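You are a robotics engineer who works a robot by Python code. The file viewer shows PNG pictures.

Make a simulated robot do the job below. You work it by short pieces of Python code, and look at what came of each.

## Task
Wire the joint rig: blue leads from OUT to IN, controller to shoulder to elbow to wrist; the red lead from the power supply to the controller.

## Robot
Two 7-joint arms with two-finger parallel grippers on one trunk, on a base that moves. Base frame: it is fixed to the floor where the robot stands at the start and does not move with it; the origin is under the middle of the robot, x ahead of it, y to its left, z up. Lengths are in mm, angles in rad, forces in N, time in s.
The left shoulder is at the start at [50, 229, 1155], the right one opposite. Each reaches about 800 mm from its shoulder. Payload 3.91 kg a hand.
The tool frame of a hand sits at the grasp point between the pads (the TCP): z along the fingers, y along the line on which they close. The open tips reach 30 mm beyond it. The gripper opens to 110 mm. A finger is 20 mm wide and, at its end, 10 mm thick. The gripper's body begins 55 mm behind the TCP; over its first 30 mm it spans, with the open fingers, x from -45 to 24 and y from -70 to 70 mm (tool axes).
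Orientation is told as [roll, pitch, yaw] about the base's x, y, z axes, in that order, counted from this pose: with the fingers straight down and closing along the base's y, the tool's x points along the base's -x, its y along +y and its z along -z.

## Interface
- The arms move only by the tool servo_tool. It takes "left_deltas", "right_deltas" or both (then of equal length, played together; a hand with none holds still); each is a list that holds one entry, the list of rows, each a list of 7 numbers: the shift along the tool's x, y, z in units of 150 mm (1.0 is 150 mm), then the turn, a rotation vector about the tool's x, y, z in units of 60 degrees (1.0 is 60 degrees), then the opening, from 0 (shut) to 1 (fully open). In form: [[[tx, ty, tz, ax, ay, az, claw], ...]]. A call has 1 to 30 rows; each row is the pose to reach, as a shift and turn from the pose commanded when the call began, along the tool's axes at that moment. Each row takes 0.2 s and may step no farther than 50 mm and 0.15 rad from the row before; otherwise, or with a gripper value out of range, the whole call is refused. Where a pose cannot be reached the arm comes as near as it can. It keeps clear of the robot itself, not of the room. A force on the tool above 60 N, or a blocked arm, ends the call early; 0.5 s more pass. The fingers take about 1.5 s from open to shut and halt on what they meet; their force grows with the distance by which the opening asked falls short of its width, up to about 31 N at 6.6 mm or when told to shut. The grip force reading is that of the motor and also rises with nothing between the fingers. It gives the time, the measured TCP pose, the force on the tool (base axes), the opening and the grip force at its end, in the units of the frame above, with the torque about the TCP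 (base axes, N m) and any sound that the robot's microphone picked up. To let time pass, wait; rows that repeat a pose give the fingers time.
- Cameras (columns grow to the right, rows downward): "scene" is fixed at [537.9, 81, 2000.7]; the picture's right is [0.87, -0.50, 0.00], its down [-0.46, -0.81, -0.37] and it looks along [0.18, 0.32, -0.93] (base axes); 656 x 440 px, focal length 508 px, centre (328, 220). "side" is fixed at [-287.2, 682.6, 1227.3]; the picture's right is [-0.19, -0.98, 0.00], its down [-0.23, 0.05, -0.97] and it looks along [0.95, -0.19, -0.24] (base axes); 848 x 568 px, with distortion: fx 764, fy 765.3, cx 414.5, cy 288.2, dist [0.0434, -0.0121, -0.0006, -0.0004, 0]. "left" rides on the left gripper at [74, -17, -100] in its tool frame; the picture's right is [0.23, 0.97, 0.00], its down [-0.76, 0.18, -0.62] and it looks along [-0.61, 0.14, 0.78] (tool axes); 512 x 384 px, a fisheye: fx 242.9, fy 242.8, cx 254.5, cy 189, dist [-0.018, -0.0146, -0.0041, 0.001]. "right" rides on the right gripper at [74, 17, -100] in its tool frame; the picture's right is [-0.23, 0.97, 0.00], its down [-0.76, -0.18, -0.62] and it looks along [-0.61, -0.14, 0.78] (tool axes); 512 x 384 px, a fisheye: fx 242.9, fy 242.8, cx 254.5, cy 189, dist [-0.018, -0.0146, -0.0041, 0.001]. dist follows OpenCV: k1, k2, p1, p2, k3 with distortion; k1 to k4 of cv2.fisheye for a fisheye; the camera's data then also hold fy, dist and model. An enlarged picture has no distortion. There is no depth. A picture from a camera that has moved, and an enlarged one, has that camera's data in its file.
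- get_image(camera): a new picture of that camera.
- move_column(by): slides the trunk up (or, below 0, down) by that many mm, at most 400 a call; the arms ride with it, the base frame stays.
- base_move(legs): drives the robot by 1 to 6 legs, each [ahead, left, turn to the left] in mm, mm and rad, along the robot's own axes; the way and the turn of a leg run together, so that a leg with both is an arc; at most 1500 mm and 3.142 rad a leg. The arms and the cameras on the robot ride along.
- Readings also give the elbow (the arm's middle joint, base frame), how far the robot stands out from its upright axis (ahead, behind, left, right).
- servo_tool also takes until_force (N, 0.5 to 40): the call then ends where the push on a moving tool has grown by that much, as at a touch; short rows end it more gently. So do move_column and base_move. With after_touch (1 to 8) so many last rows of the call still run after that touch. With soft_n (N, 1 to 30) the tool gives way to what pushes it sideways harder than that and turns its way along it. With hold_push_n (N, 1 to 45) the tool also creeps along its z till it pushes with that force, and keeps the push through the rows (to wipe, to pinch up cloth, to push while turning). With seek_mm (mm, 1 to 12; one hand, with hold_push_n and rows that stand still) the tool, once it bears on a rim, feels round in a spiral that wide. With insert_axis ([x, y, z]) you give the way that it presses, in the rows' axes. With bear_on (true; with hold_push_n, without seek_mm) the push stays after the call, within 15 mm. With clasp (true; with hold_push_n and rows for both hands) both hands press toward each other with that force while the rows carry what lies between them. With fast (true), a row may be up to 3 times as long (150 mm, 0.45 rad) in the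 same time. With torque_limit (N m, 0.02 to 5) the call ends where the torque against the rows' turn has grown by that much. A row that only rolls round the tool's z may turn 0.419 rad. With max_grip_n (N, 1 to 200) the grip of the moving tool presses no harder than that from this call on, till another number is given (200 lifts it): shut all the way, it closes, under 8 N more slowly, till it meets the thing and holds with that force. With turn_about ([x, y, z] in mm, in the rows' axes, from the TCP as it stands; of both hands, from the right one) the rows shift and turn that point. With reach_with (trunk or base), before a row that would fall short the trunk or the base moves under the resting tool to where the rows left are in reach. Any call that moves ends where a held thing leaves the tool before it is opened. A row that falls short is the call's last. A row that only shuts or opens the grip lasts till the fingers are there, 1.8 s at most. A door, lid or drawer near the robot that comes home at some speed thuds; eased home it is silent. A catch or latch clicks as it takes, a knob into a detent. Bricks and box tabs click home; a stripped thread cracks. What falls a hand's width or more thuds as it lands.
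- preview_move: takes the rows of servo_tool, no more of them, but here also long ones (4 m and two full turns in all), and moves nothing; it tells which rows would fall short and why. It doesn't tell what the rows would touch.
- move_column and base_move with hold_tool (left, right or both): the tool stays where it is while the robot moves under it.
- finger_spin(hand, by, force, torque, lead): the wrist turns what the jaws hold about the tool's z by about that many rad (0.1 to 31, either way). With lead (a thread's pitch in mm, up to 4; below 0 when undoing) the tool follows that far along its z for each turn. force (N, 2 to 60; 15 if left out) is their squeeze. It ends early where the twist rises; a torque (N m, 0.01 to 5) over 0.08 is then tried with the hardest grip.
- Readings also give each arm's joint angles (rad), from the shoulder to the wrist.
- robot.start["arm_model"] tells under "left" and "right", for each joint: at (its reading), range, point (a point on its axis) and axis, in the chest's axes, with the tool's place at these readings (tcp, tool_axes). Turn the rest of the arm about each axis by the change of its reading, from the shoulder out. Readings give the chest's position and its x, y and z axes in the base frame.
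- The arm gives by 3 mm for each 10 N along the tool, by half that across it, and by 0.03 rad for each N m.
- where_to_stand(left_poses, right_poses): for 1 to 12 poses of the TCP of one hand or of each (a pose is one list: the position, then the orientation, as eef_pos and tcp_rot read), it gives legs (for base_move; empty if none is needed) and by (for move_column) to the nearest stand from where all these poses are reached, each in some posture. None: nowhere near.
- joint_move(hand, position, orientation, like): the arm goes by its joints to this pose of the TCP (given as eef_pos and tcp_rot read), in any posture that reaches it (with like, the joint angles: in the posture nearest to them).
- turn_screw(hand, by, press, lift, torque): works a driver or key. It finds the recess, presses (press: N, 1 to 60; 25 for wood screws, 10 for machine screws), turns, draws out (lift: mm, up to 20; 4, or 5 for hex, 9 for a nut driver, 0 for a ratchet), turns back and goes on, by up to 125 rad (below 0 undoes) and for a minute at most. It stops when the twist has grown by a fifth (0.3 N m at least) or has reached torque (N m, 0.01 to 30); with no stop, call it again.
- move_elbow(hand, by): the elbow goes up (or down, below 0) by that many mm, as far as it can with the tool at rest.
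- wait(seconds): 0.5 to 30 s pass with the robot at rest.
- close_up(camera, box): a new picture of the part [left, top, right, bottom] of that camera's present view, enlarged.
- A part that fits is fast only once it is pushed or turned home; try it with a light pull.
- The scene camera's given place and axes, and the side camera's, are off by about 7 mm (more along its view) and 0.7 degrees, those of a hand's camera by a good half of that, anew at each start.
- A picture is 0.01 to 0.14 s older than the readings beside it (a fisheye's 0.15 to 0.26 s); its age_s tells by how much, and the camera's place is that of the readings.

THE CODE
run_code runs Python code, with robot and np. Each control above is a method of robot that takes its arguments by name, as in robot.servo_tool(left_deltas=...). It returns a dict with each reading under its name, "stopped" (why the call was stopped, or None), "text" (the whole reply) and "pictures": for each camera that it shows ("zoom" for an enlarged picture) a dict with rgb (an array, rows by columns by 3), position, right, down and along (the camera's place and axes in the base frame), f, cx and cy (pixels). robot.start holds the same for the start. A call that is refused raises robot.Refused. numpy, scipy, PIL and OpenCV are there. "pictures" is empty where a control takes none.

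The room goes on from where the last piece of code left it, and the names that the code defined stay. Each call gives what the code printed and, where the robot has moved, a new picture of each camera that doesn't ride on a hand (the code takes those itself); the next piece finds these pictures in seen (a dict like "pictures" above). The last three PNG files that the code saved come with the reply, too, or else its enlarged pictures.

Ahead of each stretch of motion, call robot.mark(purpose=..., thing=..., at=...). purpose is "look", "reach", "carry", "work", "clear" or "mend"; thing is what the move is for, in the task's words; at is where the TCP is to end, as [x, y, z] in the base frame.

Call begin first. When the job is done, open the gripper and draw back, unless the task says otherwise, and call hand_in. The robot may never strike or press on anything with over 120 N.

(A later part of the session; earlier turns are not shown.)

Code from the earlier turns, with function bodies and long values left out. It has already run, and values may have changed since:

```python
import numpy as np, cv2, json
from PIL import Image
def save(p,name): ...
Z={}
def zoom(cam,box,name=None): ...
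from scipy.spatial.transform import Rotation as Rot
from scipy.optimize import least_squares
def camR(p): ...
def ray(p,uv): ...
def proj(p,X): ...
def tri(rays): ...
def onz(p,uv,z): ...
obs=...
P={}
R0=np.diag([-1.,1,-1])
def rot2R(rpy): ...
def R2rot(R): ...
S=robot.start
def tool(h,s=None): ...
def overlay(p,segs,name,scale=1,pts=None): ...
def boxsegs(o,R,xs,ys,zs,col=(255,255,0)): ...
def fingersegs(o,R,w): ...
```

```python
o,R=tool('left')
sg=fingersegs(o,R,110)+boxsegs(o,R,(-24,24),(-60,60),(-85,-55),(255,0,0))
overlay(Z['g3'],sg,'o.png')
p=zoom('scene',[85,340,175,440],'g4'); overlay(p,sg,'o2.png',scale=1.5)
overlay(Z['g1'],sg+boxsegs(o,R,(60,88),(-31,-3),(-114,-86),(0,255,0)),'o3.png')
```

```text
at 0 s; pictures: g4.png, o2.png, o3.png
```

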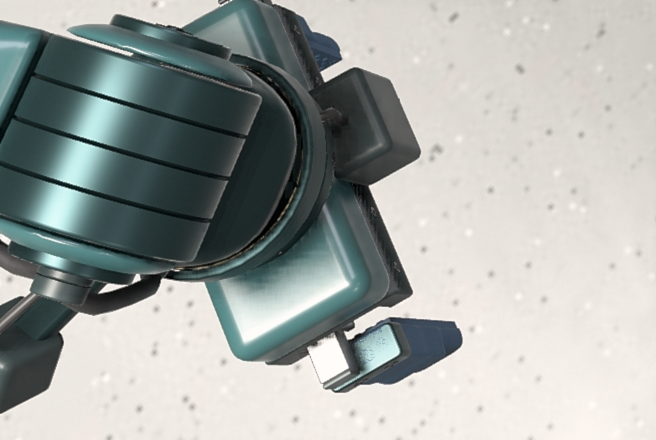

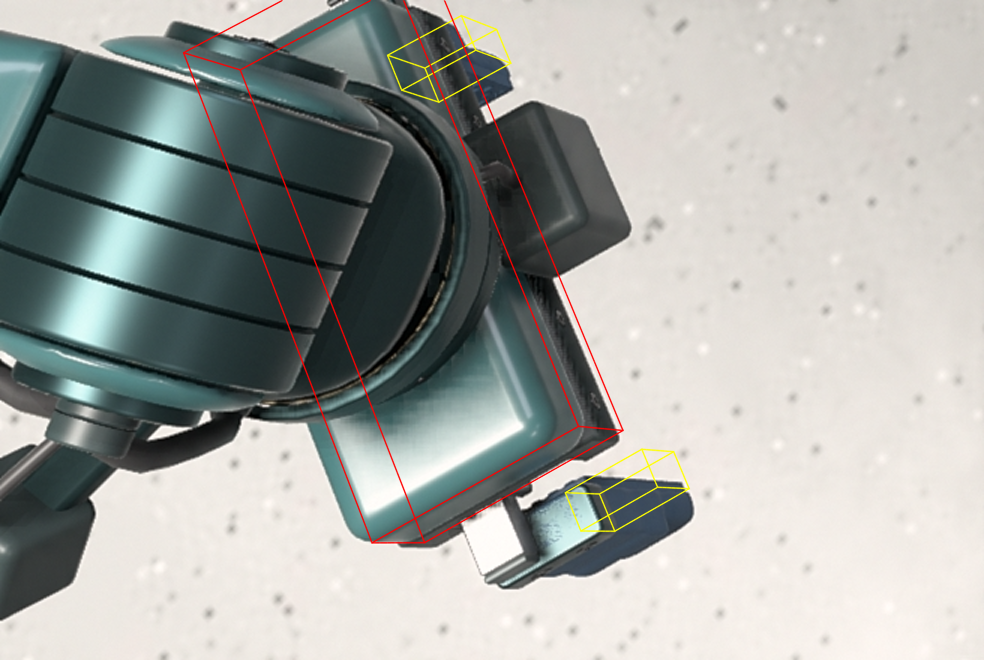

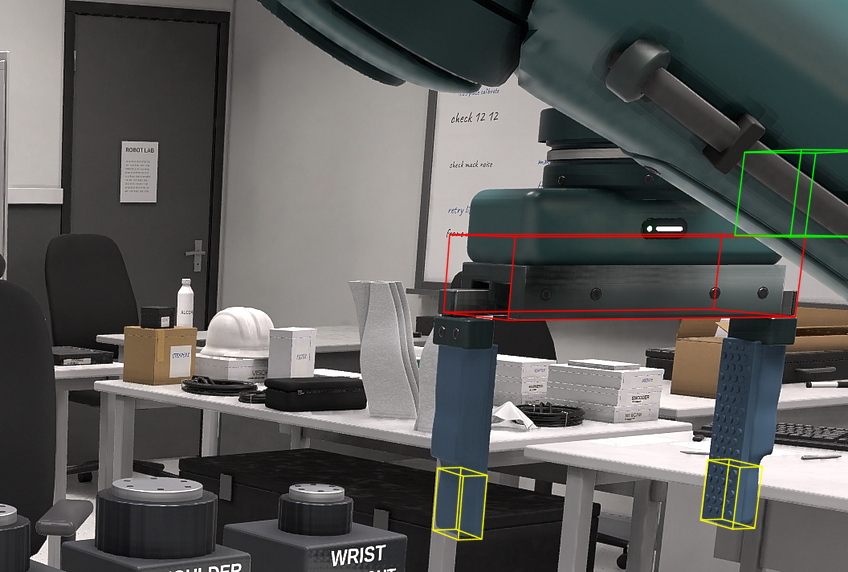

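```python
a=zoom('left',[160,185,220,235],'hl_AR'); b=zoom('left',[395,165,465,230],'hl_AL')
Image.fromarray(np.hstack([a['rgb'],b['rgb']])).save('o.png')
a=zoom('right',[440,215,510,300],'hr_ct'); b=zoom('left',[20,170,100,230],'hl_cor')
Image.fromarray(np.hstack([a['rgb'],b['rgb']])).save('o2.png')
print({k:v for k,v in a.items() if k!='rgb'})
sc=robot.start['pictures']['scene']; sd=robot.start['pictures']['side']
for uv in [(113,181),(375,440),(290,34),(656,314),(568,440)]: print(onz(sc,uv,852))
```

```text
{'position': array([ 277.1,   30.6, 1140.1]), 'right': array([0.23, 0.97, 0.  ]), 'down': array([ 0.76, -0.18,  0.62]), 'along': array([ 0.61, -0.14, -0.78]), 'f': 255.3, 'cx': -35.6, 'cy': -35.6, 'age_s': 0.208}
[348.66 839.92 852.  ]
[606.42   4.12 852.  ]
[ 955.35 1030.71  852.  ]
[1298.21  -88.77  852.  ]
[ 954.57 -194.76  852.  ]
at 0 s; pictures: hr_ct.png, hl_cor.png, o2.png
```

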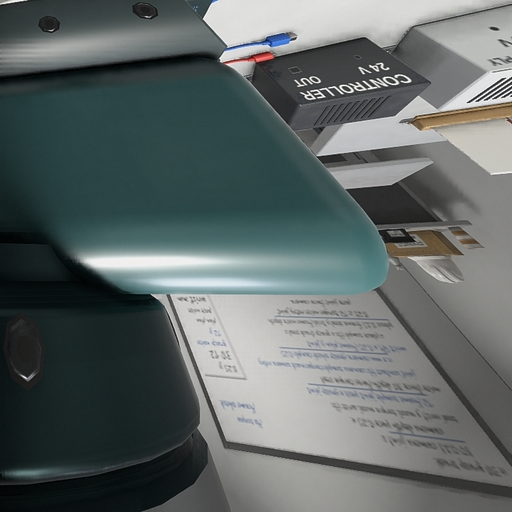

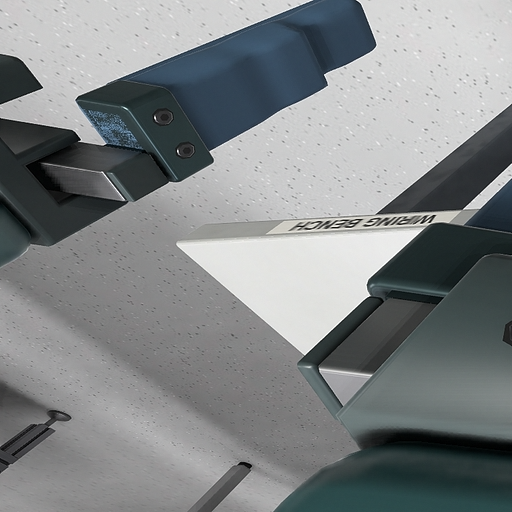

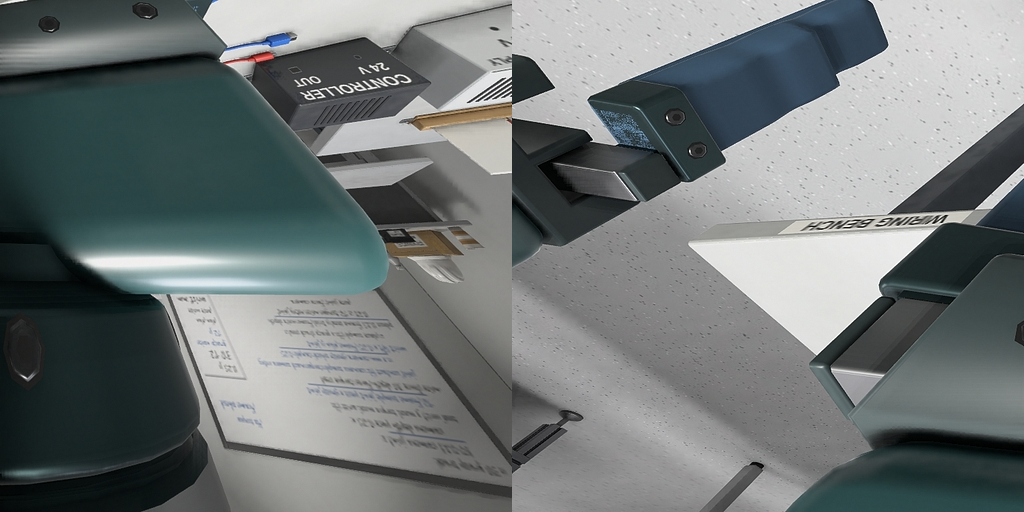

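```python
def zoom(cam,box,name=None):
    p=robot.close_up(camera=cam,box=[float(x) for x in box])['pictures']['zoom']; p['cam']=cam
    if name: Z[name]=p
    return p
def show(ps,name='o.png',scale=1):
    ims=[p['rgb'] if isinstance(p,dict) else p for p in ps]
    H=max(i.shape[0] for i in ims)
    im=np.hstack([np.pad(i,((0,H-i.shape[0]),(0,0),(0,0))) for i in ims])
    if scale!=1: im=cv2.resize(im,None,fx=scale,fy=scale,interpolation=cv2.INTER_CUBIC)
    Image.fromarray(im).save(name)
show([Z['hl_AR'],Z['hl_AL']],'o.png')
a=zoom('right',[455,230,495,270],'hr_ct2'); print(a['f']); 
b=zoom('right',[470,135,510,175],'hr_x')
show([a,b],'o2.png')
```

```text
724.6
at 0 s; pictures: o.png, o2.png
```

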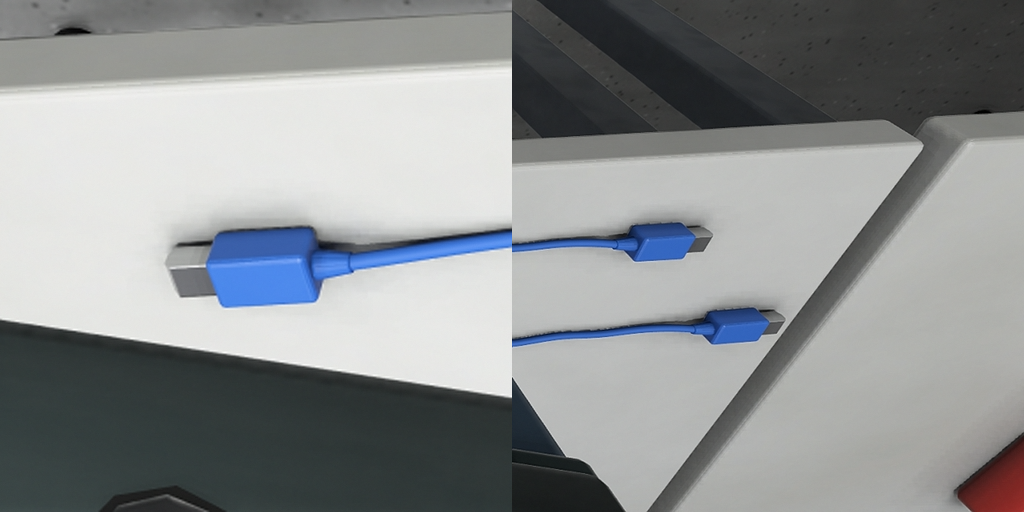

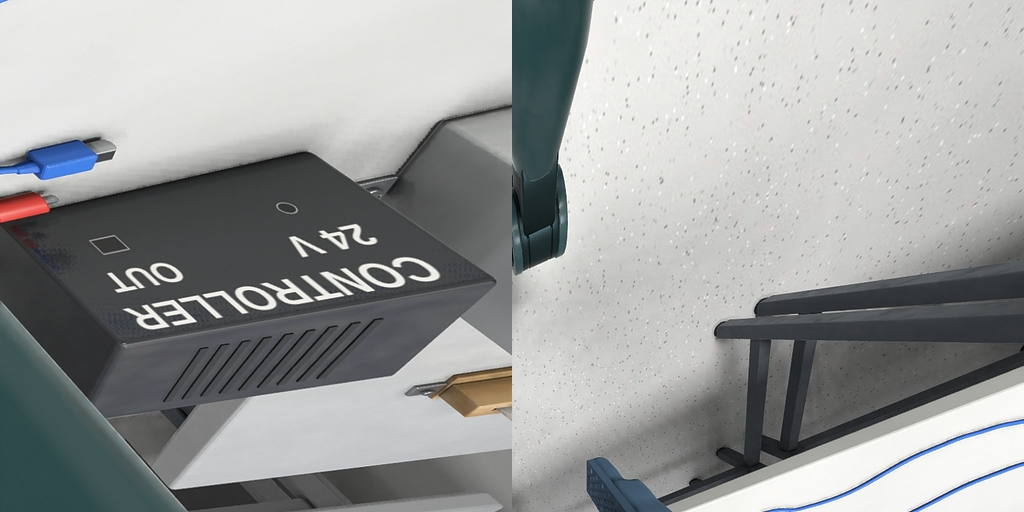

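```python
CAMT={}
for h in ('left','right'):
    s=-1 if h=='left' else 1
    al=np.array([-74,-17*s,100+ -5.0]); 
    o,R=tool(h); p=robot.start['pictures'][h]
    Rc=R.T@camR(p); U_,_,V_=np.linalg.svd(Rc); Rc=U_@V_
    print(h,R.T@(p['position']-o)); print(np.round(Rc*1000)/10)
    CAMT[h]=(np.array([74,17*s,-100.]),Rc)
for n,p in Z.items():
    if 'cam' not in p: p['cam']='side' if n[:2]=='d_' or n in('g1','g3') else 'scene' if n[:2] in('e_','s1','s2','g2','g4') else 'left' if n[:2]=='hl' or 'left' in n else 'right'
    p['rest']=0
REST={0:{h:tool(h) for h in ('left','right')}}
def pinfo(p): return {k:v for k,v in p.items() if k!='rgb'}
CAL={c:np.zeros(6) for c in ('scene','side','left','right')}
DRE={}
def toolc(h,rest,dre=None):
    dre=DRE if dre is None else dre
    o,R=REST[rest][h]; d=dre.get((rest,h))
    if d is not None: return o+d[:3],Rot.from_rotvec(d[3:]/1000).as_matrix()@R
    return o,R
def cal(p,C=None,dre=None):
    C=C or CAL; c=p['cam']; d=C[c]; q=dict(p); dR=Rot.from_rotvec(d[3:]/1000).as_matrix()
    if c in('scene','side'):
        pos=p['position']+d[:3]; Rc=camR(p)@dR
    else:
        o,R=toolc(c,p['rest'],dre); pos=o+R@(CAMT[c][0]+d[:3]); Rc=R@CAMT[c][1]@dR
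    q['position']=pos; q['right'],q['down'],q['along']=Rc.T
    return q
obs['cout'].append(('hr_ct2',(109.5,244.5))); obs['c24'].append(('hr_ct2',(287,208)))
obs['ct_tr'].append(('hr_ct2',(122,344))); obs['ct_bl'].append(('hr_ct2',(306,152)))
obs['A_R'].append(('hl_AR',(266,281))); obs['A_L'].append(('hl_AL',(150,247))); obs['B_L'].append(('hl_AL',(226,331)))
obs['C_L'].append(('hr_ct2',(68,165)))
obs['corner'].append(('hl_AL',(410,144)))
zcls={'sock':['ps','c24','cout','ein','eout','sin','sout','win','wout'],'top':['ps_tl','ps_tr','ct_tr','el_tl','el_tr','wr_tr','wr_tl'],'bot':['ct_bl','el_bl','el_br','wr_br'],'plug':['A_L','A_R','B_L','B_R','C_L','C_R']}
P['corner']=np.array([348,840,852.])
# finger corners (tool frame): picture, hand, point, pixel
tobs=[('f_left0','left',(10,-55,30),(357,153)),('f_left0','left',(-10,-55,30),(357,295)),('f_left1','left',(10,55,30),(173,156)),('f_left1','left',(-10,55,30),(105,279)),
('f_right0','right',(10,-55,30),(370,149)),('f_right0','right',(-10,-55,30),(436,273)),('f_right1','right',(10,55,30),(122,175)),('f_right1','right',(-10,55,30),(122,318)),
('g3','left',(-10,-55,30),(579,463)),('g3','left',(10,-55,30),(636,477)),('g3','left',(10,55,30),(171,497)),('g4','left',(-10,-60,30),(461,330))]
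names=list(obs)
def unpack(x):
    C={c:x[6*i:6*i+6] for i,c in enumerate(CAL)}; dre={(0,'left'):x[24:30],(0,'right'):x[30:36]}
    return C,dre,dict(zip(names,x[36:].reshape(-1,3)))
def res(x):
    C,dre,Q=unpack(x); r=[]
    for c in C: r+=list(C[c]/(np.array([5,5,5,8,8,8]) if c in('scene','side') else np.array([2.5,2.5,2.5,4.5,4.5,4.5])))
    for d in dre.values(): r+=list(d/np.array([.7,.7,.7,1,1,1]))
    cc={n:cal(Z[n],C,dre) for n in {n for o in obs.values() for n,_ in o}|{t[0] for t in tobs}}
    for k,o in obs.items():
        sg=1.0 if k in zcls['sock'] else 3
        for n,uv in o: r+=list((proj(cc[n],Q[k])-uv)/sg)
    for n,h,X,uv in tobs:
        o,R=toolc(h,0,dre); r+=list((proj(cc[n],o+R@np.array(X))-uv)/(8 if n=='g4' else 4))
    for k,v in zcls.items():
        z=np.array([Q[n][2] for n in v]); r+=list((z-z.mean())/(0.15 if k=='sock' else 0.7))
    return np.array(r)
x0=np.r_[np.zeros(36),np.concatenate([P[n] for n in names])]
sol=least_squares(res,x0,loss='soft_l1',f_scale=2)
C,dre,Q=unpack(sol.x); CAL.update(C); DRE.update(dre); print(C,dre,np.sqrt((sol.fun**2).mean()))
cov=np.linalg.inv(sol.jac.T@sol.jac); sd_=np.sqrt(np.diag(cov))
d=Q['ps']-Q['wout']; YAW=np.arctan2(d[1],d[0])-np.pi/2; print('yaw',YAW)
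RG=Rot.from_euler('z',YAW).as_matrix()
for i,n in enumerate(names): print(n,Q[n],'rig',RG.T@Q[n],sd_[36+3*i:39+3*i])
```

```text
left [ 75.1  -17.8  -99.81]
[[ 22.7 -76.2 -60.6]
 [ 97.4  17.8  14. ]
 [  0.1 -62.2  78.3]]
right [  76.28   17.98 -100.8 ]
[[-22.8 -76.1 -60.7]
 [ 97.4 -17.9 -14.1]
 [ -0.2 -62.3  78.2]]
{'scene': array([-1.84,  4.31, -1.14,  4.45,  3.86,  2.3 ]), 'side': array([-2.52, -0.13, -1.86,  0.78, -2.13, -3.3 ]), 'left': array([ 0.23,  0.12,  0.49,  0.63, -1.5 ,  2.36]), 'right': array([ 0.09, -0.73,  0.  , -1.88,  0.72, -0.44])} {(0, 'left'): array([ 0.04, -0.14, -0.05, -0.05,  0.05, -0.1 ]), (0, 'right'): array([ 0.04,  0.06,  0.11,  0.03, -0.09,  0.02])} 0.33016927713228117
yaw 0.29456404957985294
ps [803.57 786.52 883.69] rig [997.3  519.35 883.69] [2.97 3.19 2.32]
c24 [851.04 629.77 883.68] rig [997.22 355.57 883.68] [3.1  2.64 2.32]
cout [876.91 544.29 883.67] rig [997.16 266.26 883.67] [3.19 2.39 2.31]
ein [919.41 404.74 883.63] rig [997.31 120.38 883.63] [3.44 2.11 2.31]
eout [935.59 351.46 883.64] rig [997.33  64.7  883.64] [3.55 2.04 2.31]
sin [971.09 234.07 883.61] rig [997.22 -57.94 883.61] [3.81 1.99 2.32]
sout [987.36 180.75 883.7 ] rig [ 997.31 -113.69  883.7 ] [3.95 2.01 2.32]
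win [1023.01   63.42  883.69] rig [ 997.36 -236.31  883.69] [4.28 2.15 2.32]
wout [1039.02   10.44  883.67] rig [ 997.3  -291.66  883.67] [4.44 2.26 2.32]
ps_tl [786.82 847.39 939.57] rig [998.95 582.46 939.57] [3.18 3.47 2.2 ]
ps_tr [824.45 726.5  939.52] rig [999.86 455.86 939.52] [3.2  3.01 2.2 ]
ct_tr [890.27 508.61 939.33] rig [999.58 228.24 939.33] [3.35 2.36 2.19]
ct_bl [841.98 666.56 852.63] rig [999.23 393.4  852.63] [3.3  2.85 2.52]
el_bl [913.14 434.18 852.77] rig [999.86 150.37 852.77] [3.64 2.28 2.53]
el_br [947.33 323.   852.57] rig [1000.3    34.05  852.57] [3.85 2.16 2.53]
el_tl [912.77 433.48 939.64] rig [999.3  149.81 939.64] [3.51 2.24 2.21]
el_tr [945.89 323.36 939.77] rig [999.03  34.81 939.77] [3.71 2.11 2.22]
wr_br [1050.07  -18.22  852.7 ] rig [ 999.56 -322.3   852.7 ] [4.79 2.52 2.55]
wr_tr [1049.87  -17.85  939.7 ] rig [ 999.47 -321.88  939.7 ] [4.67 2.45 2.23]
wr_tl [1018.01   92.04  939.68] rig [1000.89 -207.47  939.68] [4.37 2.27 2.23]
el_screw [1015.64  294.3   857.38] rig [1057.34  -13.24  857.38] [4.22 2.29 2.75]
A_L [437.69 744.37 865.83] rig [634.95 585.24 865.83] [2.02 2.52 2.03]
B_L [484.77 839.29 865.41] rig [707.55 662.4  865.41] [2.23 3.04 2.08]
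A_R [601.51 222.69 865.29] rig [640.25  38.47 865.29] [2.58 1.38 1.98]
B_R [672.57 324.17 865.27] rig [737.71 114.94 865.27] [2.82 1.58 2.04]
C_L [805.13 503.43 865.15] rig [916.61 248.   865.15] [3.06 2.2  2.14]
C_R [938.8  -25.57 865.38] rig [ 890.94 -297.02  865.38] [4.26 2.3  2.13]
R_L [861.21 501.63 859.52] rig [969.75 230.   859.52] [3.43 2.33 2.53]
R_R [980.43 111.   859.84] rig [ 970.43 -178.42  859.84] [4.21 2.16 2.57]
corner [352.44 842.23 852.5 ] rig [581.78 703.63 852.5 ] [2.03 4.49 4.13]
at 0 s; pictures: none, as the robot has not moved
```

```python
from scipy.spatial import ConvexHull
from skimage import measure
```

```text
Traceback (most recent call last):
  File "code16", line 3, in <module>
    from skimage import measure
ModuleNotFoundError: No module named 'skimage'
at 0 s; pictures: none, as the robot has not moved
```

```python
from scipy.spatial import ConvexHull
def rig(u,v,z): return RG@np.array([u,v,z],float)
def torig(X): return RG.T@np.array(X,float)
_dirs=np.array([[np.cos(a)*np.cos(b),np.sin(a)*np.cos(b),np.sin(b)] for a in np.linspace(0,np.pi/2,4) for b in np.linspace(0,np.pi/2,4)])
_sg=np.array([[i,j,k] for i in(-1,1) for j in(-1,1) for k in(-1,1)])
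def rbox(dims,r): return (_sg[:,None,:]*((np.array(dims)/2-r)+r*_dirs)[None]).reshape(-1,3)
def cylpts(x0,x1,r0,r1=None,n=32):
    r1=r0 if r1 is None else r1; a=np.linspace(0,2*np.pi,n,endpoint=False)
    return np.r_[np.c_[np.full(n,x0),r0*np.cos(a),r0*np.sin(a)],np.c_[np.full(n,x1),r1*np.cos(a),r1*np.sin(a)]]
def hull2(uv): return uv[ConvexHull(uv).vertices]
def sdist(poly,pts):
    a=poly;b=np.roll(poly,-1,0);e=b-a;L=(e**2).sum(1)+1e-12
    w=pts[:,None]-a[None];t=np.clip((w*e).sum(2)/L,0,1);d=np.linalg.norm(w-t[...,None]*e,axis=2).min(1)
    ins=((e[None,:,0]*w[...,1]-e[None,:,1]*w[...,0])>=-1e-9).all(1)
    return np.where(ins,-d,d)
def colmask(rgb,col,thr=None):
    f=rgb.astype(np.float32)
    if col=='blue': s=(f[...,2]-f[...,0]); 
    else: s=f[...,0]-(f[...,1]+f[...,2])/2
    return s
def contour_pts(p,col,roi):
    s=colmask(p['rgb'],col); m=np.zeros(s.shape,np.uint8); cv2.fillConvexPoly(m,np.round(roi).astype(np.int32),1)
    thr=0.45*np.percentile(s[m>0],70)
    s3=cv2.resize(s,None,fx=3,fy=3,interpolation=cv2.INTER_LINEAR)
    cs,_=cv2.findContours((s3>thr).astype(np.uint8),cv2.RETR_EXTERNAL,cv2.CHAIN_APPROX_NONE)
    c=np.concatenate([c[:,0] for c in cs]).astype(float)
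    return ((c+0.5)/3-0.5)[::3]
DB=dict(L=30,W=20,H=15,r=1.5,Lm=13,Wm=13,Hm=10)
DR=dict(L=28,D=14,Lm=10,Dm=6)
def body_pts(col,D=None):
    if col=='blue': D=D or DB; return rbox((D['L'],D['W'],D['H']),D['r'])
    D=D or DR; return np.r_[cylpts(-D['L']/2+1,D['L']/2-1,D['D']/2),cylpts(-D['L']/2,D['L']/2,D['D']/2-1)]
def extra_pts(col):
    if col=='blue': return [cylpts(-DB['L']/2,-DB['L']/2-30,4.8,7),rbox((DB['Lm'],DB['Wm']+1,DB['Hm']+1),.1)+[DB['L']/2+DB['Lm']/2,0,0]]
    return [cylpts(-DR['L']/2,-DR['L']/2-30,4.5,7),cylpts(DR['L']/2,DR['L']/2+DR['Lm'],3.5)]
def select(p,col,X,R,tol=3.0,occl=()):
    H=hull2(proj(p,X+body_pts(col)@R.T)); mmpx=np.linalg.norm(X-p['position'])/p['f']
    c=contour_pts(p,col,H); c=c[(np.abs(c-H.mean(0))<60/mmpx).all(1)]
    k=np.abs(sdist(H,c))<tol/mmpx
    for E in [X+e@R.T for e in extra_pts(col)]+list(occl): k&=sdist(hull2(proj(p,E)),c)>0.3/mmpx
    h,w=p['rgb'].shape[:2]; k&=(c[:,0]>2)&(c[:,1]>2)&(c[:,0]<w-3)&(c[:,1]<h-3)
    return c[k]
def Rz(a): return Rot.from_euler('z',a).as_matrix()
def draw_plug(p,col,X,R,c=None,half=45,size=400):
    im=p['rgb'].copy(); mmpx=np.linalg.norm(X-p['position'])/p['f']; uv=proj(p,X); s=size/(2*half/mmpx)
    M=np.array([[s,0,size/2-s*uv[0]],[0,s,size/2-s*uv[1]]]); im=cv2.warpAffine(im,M,(size,size),flags=cv2.INTER_CUBIC)
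    T=lambda q:np.round((q*s+M[:,2])*16).astype(np.int32)
    met=(rbox((DB['Lm'],DB['Wm'],DB['Hm']),.01)+[DB['L']/2+DB['Lm']/2,0,0]) if col=='blue' else cylpts(DR['L']/2,DR['L']/2+DR['Lm'],DR['Dm']/2)
    for E,cc in((body_pts(col),(255,255,0)),(met,(0,255,0))): cv2.polylines(im,[T(hull2(proj(p,X+E@R.T)))],True,cc,1,cv2.LINE_AA,4)
    if c is not None:
        for q in c[::4]: cv2.circle(im,tuple(int(t) for t in T(q)),12,(255,0,255),-1,cv2.LINE_AA,4)
    return im
views={'A_L':['d_p1','e_p1','hl_AL'],'B_L':['d_p1','e_p1','hl_AL'],'A_R':['d_p2','e_p2','hl_AR'],'B_R':['d_p2','e_p2'],'C_L':['d_p4','e_ct'],'C_R':['d_p3','e_wr'],'R_L':['d_p4','e_ct'],'R_R':['d_p3','e_sh']}
PL={k:[Q[k]-[0,0,7.5 if k[0]!='R' else 0],YAW+(np.pi/2 if k[2]=='L' else -np.pi/2)] for k in views}
for it,tol in enumerate((4,2,1)):
    CP={n:cal(Z[n]) for v in views.values() for n in v}
    col=lambda k:'red' if k[0]=='R' else 'blue'
    data={(k,n):select(CP[n],col(k),PL[k][0],Rz(PL[k][1]),tol) for k in views for n in views[k]}
    for k in views:
        def r(x):
            D=dict(DB,L=x[4],W=x[5],H=x[6]) if col(k)=='blue' else dict(DR,L=x[4],D=x[5])
            B=x[:3]+body_pts(col(k),D)@Rz(x[3]).T
            return np.concatenate([sdist(hull2(proj(CP[n],B)),data[k,n]) for n in views[k]]+[[x[6]*1e-4]])
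        s=least_squares(r,np.r_[PL[k][0],PL[k][1],[DB['L'],DB['W'],DB['H']] if col(k)=='blue' else [DR['L'],DR['D'],0]],loss='soft_l1',diff_step=None,x_scale=[1,1,1,.05,1,1,1])
        PL[k]=[s.x[:3],s.x[3]]
        if it==2: print(k,torig(s.x[:3]),np.degrees(s.x[3]-YAW).round(1),s.x[4:],np.sqrt((s.fun**2).mean()).round(2))
show([np.vstack([draw_plug(CP[n],col(k),PL[k][0],Rz(PL[k][1]),data[k,n],half=35) for n in views[k][:2]]) for k in ('A_L','C_L','C_R','R_L')])
```

```text
A_L [629.14 580.99 864.39] 90.4 [35.28 27.75  7.12] 0.13
B_L [706.32 660.73 865.47] 93.4 [26.85 18.24  6.79] 0.11
A_R [638.57  32.65 904.03] -89.4 [29.12 20.06 10.96] 0.16
B_R [738.37 114.95 858.81] -86.6 [30.01 19.98  3.  ] 0.05
C_L [917.19 248.1  859.17] 87.7 [30.   20.   -0.02] 0.0
C_R [ 892.12 -298.59  859.08] -91.6 [30.   20.   -0.56] 0.0
R_L [970.32 230.61 859.19] 89.6 [28.3  13.42  0.  ] 0.44
R_R [ 971.01 -178.1   859.97] -90.1 [28.39 12.58  0.  ] 0.75
at 0 s; pictures: o.png
```

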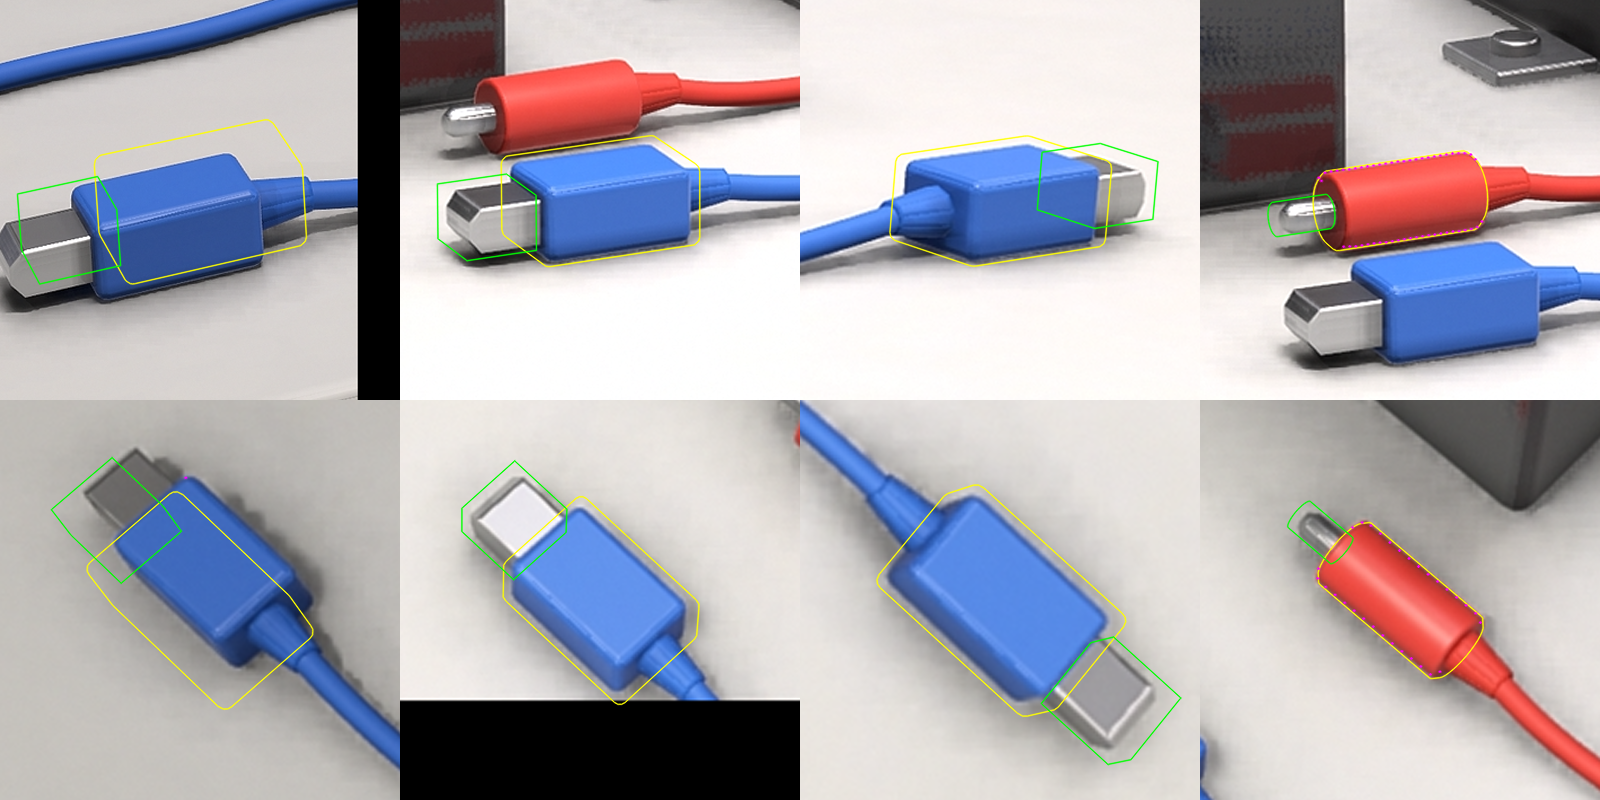

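```python
DB.update(L=27,W=17,H=13.5,Lm=12,Wm=11.5,Hm=9); DR.update(L=28,D=13,Lm=9,Dm=5.5)
PL={k:[Q[k]-[0,0,6.5 if k[0]!='R' else 0],YAW+(np.pi/2 if k[2]=='L' else -np.pi/2)] for k in views}
for it,tol in enumerate((3,2,1)):
    data={(k,n):select(CP[n],col(k),PL[k][0],Rz(PL[k][1]),tol) for k in views for n in views[k]}
    for k in views:
        def r(x):
            D=dict(DB,L=x[4],W=x[5],H=x[6]) if col(k)=='blue' else dict(DR,L=x[4],D=x[5])
            B=x[:3]+body_pts(col(k),D)@Rz(x[3]).T
            return np.concatenate([sdist(hull2(proj(CP[n],B)),data[k,n]) for n in views[k]]+[[x[6]*1e-4]])
        s=least_squares(r,np.r_[PL[k][0],PL[k][1],[DB['L'],DB['W'],DB['H']] if col(k)=='blue' else [DR['L'],DR['D'],0]],loss='soft_l1',diff_step=None,x_scale=[1,1,1,.05,1,1,1])
        PL[k]=[s.x[:3],s.x[3]]
        if it==2: print(k,torig(s.x[:3]),np.degrees(s.x[3]-YAW).round(1),s.x[4:],np.sqrt((s.fun**2).mean()).round(2),len(s.fun))
show([np.vstack([draw_plug(CP[n],col(k),PL[k][0],Rz(PL[k][1]),data[k,n],half=35) for n in views[k][:2]]) for k in ('A_L','C_L','C_R','R_L')])
```

```text
A_L [634.7  585.33 858.79] 90.9 [27.24 17.05 12.98] 0.42 442
B_L [707.77 661.73 858.8 ] 93.6 [27.36 16.69 13.18] 0.43 445
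A_R [641.69  36.53 858.46] -89.1 [26.98 17.53 12.77] 1.2 535
B_R [738.39 114.23 858.85] -86.5 [27.28 16.99 12.99] 0.58 309
C_L [917.12 248.17 859.25] 87.5 [27.07 17.22 13.02] 0.43 345
C_R [ 892.19 -298.44  859.11] -92.3 [26.94 16.99 13.06] 0.41 281
R_L [970.33 230.58 859.19] 89.7 [28.3 13.4  0. ] 0.56 331
R_R [ 970.99 -178.09  860.03] -90.1 [28.45 12.43  0.  ] 0.8 309
at 0 s; pictures: o.png
```

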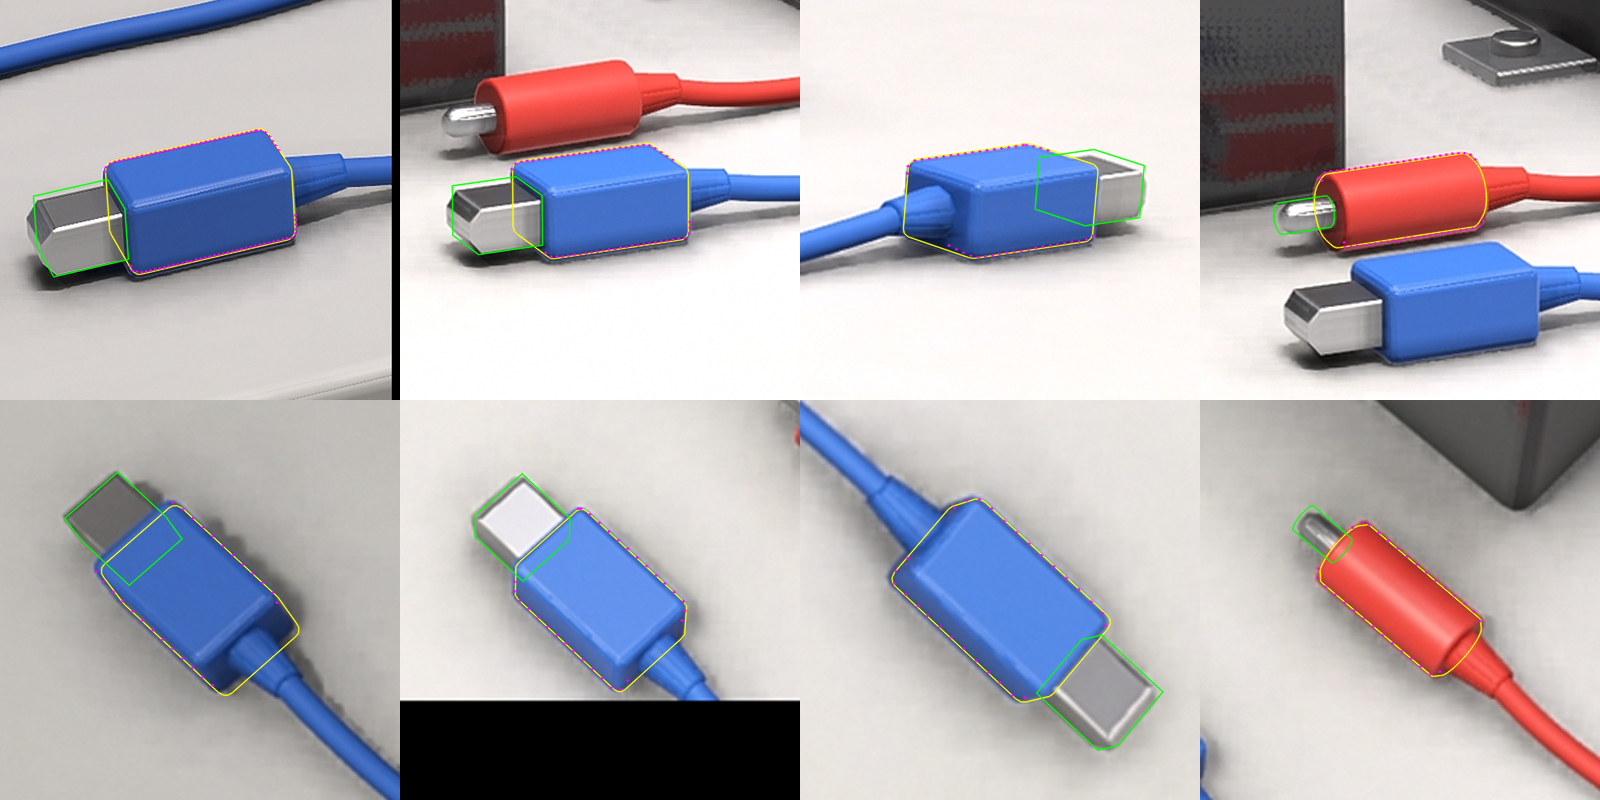

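```python
DB.update(L=27,W=17,H=13.6,Lm=13.5,Wm=11.5,Hm=9)
AM=robot.start['arm_model']
def fk(h,q):
    m=AM[h]; R=np.eye(3); t=np.zeros(3); pts=[]
    for i in range(7):
        a=np.array(m['axis'][i]);a=a/np.linalg.norm(a); p=np.array(m['point'][i]); pts.append(R@p+t)
        Ri=Rot.from_rotvec(a*(q[i]-m['at'][i])).as_matrix(); t=t+R@(p-Ri@p); R=R@Ri
    return R@np.array(m['tcp'])+t,R@np.array(m['tool_axes']).T,np.array(pts)
def ik(h,X,R,q0,wq=0.0):
    rg=np.array(AM[h]['range']); mid=rg.mean(1); half=(rg[:,1]-rg[:,0])/2
    def r(q):
        o,Rq,pts=fk(h,q); return np.r_[o-X,Rot.from_matrix(Rq@R.T).as_rotvec()*300,1.0*((q-mid)/half)**4,wq*(q-q0)]
    s=least_squares(r,np.clip(q0,rg[:,0]+1e-3,rg[:,1]-1e-3),bounds=(rg[:,0],rg[:,1]))
    return s.x,np.linalg.norm(s.fun[:6]),np.min(np.minimum(s.x-rg[:,0],rg[:,1]-s.x))
TH=np.radians(30); ZT=851.6
def handR(psi,th=None): return rot2R([0,-(TH if th is None else th),psi])
def grasp_pose(X,psi,L=27,th=None,zt=None,back=3.5,clear=1.2):
    th=TH if th is None else th; zt=ZT if zt is None else zt
    F=30*np.sin(th)+10*np.cos(th)+back-L/2; f=np.array([np.cos(psi),np.sin(psi),0])
    o=X-F*f; o[2]=zt+clear+30*np.cos(th)+10*np.sin(th); return o,handR(psi,th)
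SK={k:Q[k].copy() for k in zcls['sock']}
U=RG[:,0];V=RG[:,1]
def ins_pose(k,gap=0):
    return SK[k]-U*(27.2+gap)+[0,0,25.4],handR(YAW)
jobs={'C':('cout','sin'),'B':('ein','sout'),'A':('eout','win'),'R':('ps','c24')}
def evalstand(ub,vb,zc,poses):
    out=[]
    for h,X,R in poses:
        Xc=RG.T@(X-rig(ub,vb,zc)); Rc=RG.T@R
        best=None
        for q0 in ([0.6,0.9,-1.0 if h=='right' else 1.0,1.3,-1 ,1.2,-1],AM[h]['at']):
            s=ik(h,Xc,Rc,np.array(q0,float))
            if best is None or (s[1]>1,-s[2])<(best[1]>1,-best[2]): best=s
        out.append(best)
    return out
for j,st in (('C',(380,30)),('B',(380,330)),('B',(380,100)),('A',(380,100)),('A',(380,250))):
    poses=[('left',)+grasp_pose(*PL[j+'_L']),('right',)+grasp_pose(*PL[j+'_R']),('left',)+ins_pose(jobs[j][0]),('right',)+ins_pose(jobs[j][1])]
    for zc in (1156,1240):
        print(j,st,zc)
        for (h,_,_),s in zip(poses,evalstand(*st,zc,poses)): print('  ',h,s[0],round(s[1],1),round(s[2],2),fk(h,s[0])[2][3]+[0,0,zc])
```

```text
C (380, 30) 1156
   left [ 1.61  0.35 -2.    1.31 -1.74  1.6  -0.64] 0.0 0.41 [ 347.37  318.78 1159.41]
   right [ 1.61  0.66 -1.98  1.47 -1.84  1.59 -0.68] 0.0 0.41 [ 306.18 -404.68 1157.81]
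   left [ 1.49  0.8  -1.72  1.61 -2.07  1.04 -2.16] 0.0 0.79 [ 279.8   436.99 1135.22]
   right [ 1.54  0.42 -1.79  1.5  -2.09  1.13 -1.88] 0.0 0.77 [ 340.98 -336.88 1142.24]
C (380, 30) 1240
   left [ 1.39  0.31 -1.93  1.16 -1.91  1.53 -0.65] 0.0 0.48 [ 344.93  304.95 1178.81]
   right [ 1.38  0.61 -1.91  1.33 -1.98  1.5  -0.67] 0.0 0.5 [ 309.4  -390.44 1183.93]
   left [ 1.34  0.74 -1.76  1.49 -2.2   0.89 -2.1 ] 0.0 0.66 [ 285.13  423.11 1180.54]
   right [ 1.38  0.37 -1.83  1.38 -2.23  1.01 -1.84] 0.0 0.63 [ 340.02 -322.64 1179.9 ]
B (380, 330) 1156
   left [-1.06  2.41  0.52  2.23 -1.76  1.33 -0.13] 0.0 0.09 [ 265.77  428.37 1256.94]
   right [ 1.73  0.53 -2.12  2.08 -1.74  1.62 -0.08] 0.0 0.39 [ 323.84 -372.12 1188.02]
   left [ 1.38 -0.4  -1.57  0.7  -2.23  1.2  -1.94] 39.6 0.0 [ 322.44   89.39 1103.24]
   right [ 1.46  1.1  -1.67  1.35 -1.74  0.86 -2.82] 0.0 0.19 [ 205.8  -496.99 1135.92]
B (380, 330) 1240
   left [ 1.34  0.95 -2.    2.08 -2.15  1.63 -0.22] 0.0 0.38 [ 236.86  471.41 1186.88]
   right [ 1.45  0.52 -2.09  1.94 -1.96  1.6  -0.08] 0.0 0.41 [ 324.42 -367.77 1196.07]
   left [ 1.2  -0.4  -1.57  0.64 -2.39  1.08 -1.92] 50.5 0.0 [ 308.88   89.39 1140.04]
   right [ 1.31  1.02 -1.73  1.23 -1.75  0.66 -2.81] 0.0 0.19 [ 221.36 -483.52 1191.51]
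B (380, 100) 1156
   left [-0.45  1.91 -0.16  1.94 -1.98  1.17 -0.85] 0.0 0.57 [ 112.09  522.02 1238.36]
   right [ 1.63 -0.19 -1.98  1.49 -1.46  1.68  0.01] 0.0 0.21 [ 351.12 -153.52 1167.2 ]
   left [ 1.54  0.22 -1.8   1.37 -2.07  1.16 -1.83] 0.0 0.62 [ 356.5   277.91 1143.09]
   right [ 1.5   0.75 -1.73  1.6  -2.08  1.06 -2.11] 0.0 0.78 [ 290.26 -424.86 1135.8 ]
B (380, 100) 1240
   left [ 0.85  1.46 -1.43  1.8  -2.28  1.31 -0.92] 0.0 0.58 [  92.35  534.91 1206.44]
   right [ 1.36 -0.19 -1.99  1.35 -1.71  1.69 -0.02] 0.0 0.21 [ 342.61 -152.55 1169.08]
   left [ 1.38  0.17 -1.85  1.24 -2.2   1.04 -1.79] 0.0 0.58 [ 352.32  263.63 1177.53]
   right [ 1.35  0.69 -1.77  1.49 -2.22  0.92 -2.05] 0.0 0.64 [ 294.5  -410.92 1179.84]
A (380, 100) 1156
   left [-0.81  1.25  0.49  2.34 -2.4   1.78 -0.99] 0.0 0.18 [  -1.99  526.24 1082.24]
   right [ 1.71 -0.03 -2.04  2.01 -1.43  1.57  0.38] 0.0 0.37 [ 357.57 -201.58 1189.81]
   left [ 1.53  0.05 -1.79  1.21 -2.05  1.18 -1.82] 0.0 0.45 [ 360.12  225.36 1138.34]
   right [ 1.48  0.99 -1.7   1.54 -1.95  0.94 -2.43] 0.0 0.57 [ 236.73 -476.49 1136.7 ]
A (380, 100) 1240
   left [ 0.47  1.54 -1.21  2.18 -2.44  1.4  -0.64] 0.0 0.33 [  68.81  538.33 1218.52]
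   right [ 1.42 -0.02 -2.1   1.87 -1.69  1.61  0.37] 0.0 0.38 [ 354.65 -206.05 1183.8 ]
   left [ 1.36  0.   -1.83  1.08 -2.18  1.06 -1.8 ] 0.0 0.41 [ 352.27  210.7  1170.74]
   right [ 1.33  0.92 -1.76  1.43 -2.05  0.76 -2.37] 0.0 0.63 [ 247.86 -462.91 1188.67]
A (380, 250) 1156
   left [-1.02  2.35  0.41  2.49 -1.93  1.35  0.06] 0.0 0.02 [ 251.33  442.96 1256.91]
   right [ 1.73  0.5  -2.18  2.37 -1.72  1.61  0.28] 0.0 0.14 [ 328.85 -362.12 1187.89]
   left [ 1.38 -0.4  -1.57  0.66 -2.22  1.21 -1.97] 21.7 0.0 [ 322.63   89.39 1104.22]
   right [ 1.4   1.12 -1.6   1.23 -1.66  0.86 -2.99] 0.0 0.01 [ 200.15 -499.71 1130.26]
A (380, 250) 1240
   left [ 1.22  1.07 -2.01  2.31 -2.32  1.69 -0.12] 0.0 0.2 [ 200.55  493.02 1175.76]
   right [ 1.42  0.5  -2.18  2.21 -1.99  1.64  0.26] 0.0 0.3 [ 324.22 -364.47 1185.74]
   left [ 1.21 -0.4  -1.57  0.6  -2.38  1.09 -1.95] 33.1 0.0 [ 309.22   89.39 1140.94]
   right [ 1.35  1.04 -1.8   1.12 -1.57  0.62 -3.  ] 3.0 0.0 [ 219.44 -485.72 1196.62]
at 0 s; pictures: none, as the robot has not moved
```

```python
LOG=[]
def upd(r,quiet=False):
    global S,NR
    S=r; NR=max(REST)+1; REST[NR]={h:tool(h) for h in ('left','right')}; LOG.append((NR,{k:v for k,v in r.items() if k not in('pictures','text')}))
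    if not quiet:
        print('t',r['time'],'stopped:',r['stopped'])
        for h in ('left','right'):
            o,R=tool(h); e=R2rot(RG.T@R)
            print(h,'rig',torig(o),'deg',np.degrees(e),'F',torig(r[h+'_wrist_force']),'T',torig(r[h+'_ft_torque']),'w',r[h+'_grip_width'],r[h+'_grip_force'],'q',np.array(r[h+'_joint angles']))
        known=set(robot.start.keys())
        for k in r:
            if k not in known: print('  ',k,r[k])
    return r
NR=0
def arc_leg(ub,vb,head):
    x,y,a=S['robot x, y, heading']; d=Rz(-a)@(rig(ub,vb,0)-[x,y,0]); ph=head-a
    if abs(ph)<1e-4: return [float(d[0]),float(d[1]),0.0]
    M=np.array([[np.sin(ph),-(1-np.cos(ph))],[1-np.cos(ph),np.sin(ph)]])/ph
    al=np.linalg.solve(M,d[:2]); return [float(al[0]),float(al[1]),float(ph)]
leg=arc_leg(345,100,YAW); print(leg)
robot.mark(purpose='reach',thing='blue lead',at=[float(x) for x in rig(638,396,1132)])
r=upd(robot.base_move(legs=[leg])); print(r['text'])
```

```text
[325.9391889961246, 152.0851665518961, 0.29456404957985294]
t 2.4 stopped: None
left rig [ 633.62  398.62 1131.8 ] deg [-0.06  0.06  0.08] F [-0.54 -0.05 -0.4 ] T [ 0.01 -0.01 -0.01] w 109.9 0.1 q [-0.03  2.05  0.48  2.24 -0.93  1.59 -2.34]
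right rig [ 694.17  115.96 1038.7 ] deg [0.   0.   0.02] F [-0.31 -0.32 -0.2 ] T [-0.01 -0.04  0.03] w 110.0 0.0 q [ 1.68  0.24 -1.44  1.87 -1.42  1.69 -1.5 ]
time: 2.4
left_eef_pos: [490.6, 565.4, 1131.8]
left_tcp_rot: [-0.001, 0.001, 0.296]
left_wrist_force: [-0.5, -0.2, -0.4]
left_ft_torque: [0.01, -0.01, -0.01]
left_grip_width: 109.9
left_grip_force: 0.1
left_joint angles: [-0.028, 2.047, 0.478, 2.239, -0.93, 1.588, -2.342]
left_elbow: [221.1, 695.3, 1302.5]
right_eef_pos: [630.6, 312.5, 1038.7]
right_tcp_rot: [0.0, 0.0, 0.295]
right_wrist_force: [-0.2, -0.4, -0.2]
right_ft_torque: [0.0, -0.04, 0.03]
right_grip_width: 110.0
right_grip_force: 0.0
right_joint angles: [1.681, 0.244, -1.44, 1.871, -1.422, 1.688, -1.499]
right_elbow: [717.8, 28.4, 1191.4]
trunk travel left (down, up): [-375.0, 128.0]
robot x, y, heading: [298.0, 194.5, 0.294]
stands out: [412.0, 295.0, 573.0, 337.0]
chest position: [296.9, 195.4, 1155.2]
chest axes: [[0.9566, 0.2915, 0.0007], [-0.2915, 0.9566, 0.0003], [-0.0006, -0.0005, 1.0]]
at 2 s; pictures: scene, side
```

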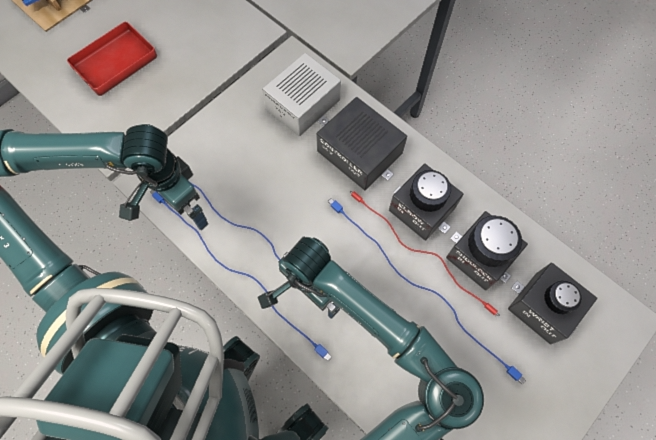

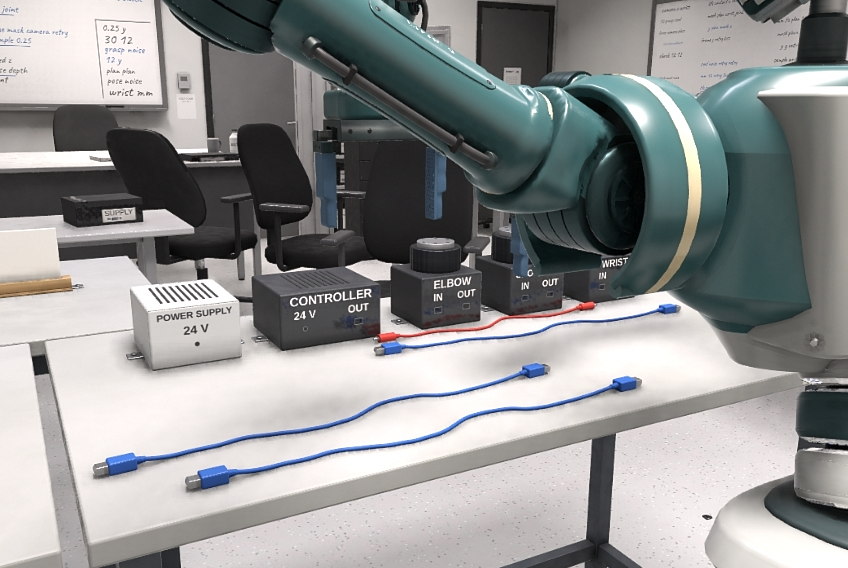

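```python
def snap(h,name=None):
    p=robot.get_image(camera=h)['pictures'][h]; p['cam']=h; p['rest']=NR
    if name: Z[name]=p
    return p
def zoom(cam,box,name=None):
    p=robot.close_up(camera=cam,box=[float(x) for x in box])['pictures']['zoom']; p['cam']=cam; p['rest']=NR
    if name: Z[name]=p
    return p
def rows_for(h,poses,claws,start=None):
    o,R=start or tool(h)
    return [[*map(float,R.T@(X-o)/150),*map(float,Rot.from_matrix(R.T@Rk).as_rotvec()/np.radians(60)),float(c)] for (X,Rk),c in zip(poses,claws)]
def ease(n):
    t=np.arange(1,n+1)/n; return 0.35*t+0.65*(3*t**2-2*t**3)
def bez(pts,s):
    pts=[np.array(p,float) for p in pts]
    while len(pts)>1: pts=[a*(1-s)+b*s for a,b in zip(pts[:-1],pts[1:])]
    return pts[0]
def path(start,goal,n,via=(),rs=(0,1)):
    (o,R),(X,Rg)=start,goal; rv=Rot.from_matrix(Rg@R.T).as_rotvec(); out=[]
    for s in ease(n):
        t=np.clip((s-rs[0])/(rs[1]-rs[0]),0,1)
        out.append((bez([o,*via,X],s),Rot.from_rotvec(rv*t).as_matrix()@R))
    return out
def steps(start,ps):
    a=[start]+ps; return round(max(np.linalg.norm(p[0]-q[0]) for p,q in zip(a,a[1:])),1),round(max(Rot.from_matrix(p[1]@q[1].T).magnitude() for p,q in zip(a,a[1:])),3)
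l=snap('left','r1l');r_=snap('right','r1r'); show([l,r_],scale=1.5)
for h,p in(('left',l),('right',r_)):
    o,R=tool(h); print(R.T@(p['position']-o), Rot.from_matrix((R@CAMT[h][1]).T@camR(p)).as_rotvec()*1000)
def hover(g,d=45): return g[0]-g[1][:,2]*d*0.6+[0,0,d*0.48],g[1]
G={h:grasp_pose(*PL['C_'+h[0].upper()]) for h in('left','right')}
PT={h:path(tool(h),hover(G[h]),18,via=[hover(G[h])[0]+[0,0,120]]) for h in G}
for h in G: print(h,steps(tool(h),PT[h]),torig(PT[h][-1][0]))
pv=robot.preview_move(left_deltas=[rows_for('left',PT['left'],[.3]*18)],right_deltas=[rows_for('right',PT['right'],[.3]*18)]); print(pv['text']); print(pv.keys())
```

```text
[ 75.16 -18.61 -99.61] [-2.74  1.7   1.05]
[  75.78   17.17 -100.6 ] [ 1.6  -0.44 -1.51]
left (np.float64(34.8), 0.117) [915.93 221.03 928.76]
right (np.float64(42.7), 0.123) [ 893.3  -271.3   928.76]
left hand would fall short: row 9, 10, 11, 12, 13, 14, 15, 16, 17, 18 (row 9: joint 1, 2 at its end (1 is at the shoulder); short by 25.0 mm and 0.087 rad; another posture of the arm reaches the last pose; with reach_with the robot looks for a place from which the rows are in reach)
dict_keys(['stopped', 'text', 'left hand would fall short', 'pictures'])
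at 2 s; pictures: scene, side, o.png
```

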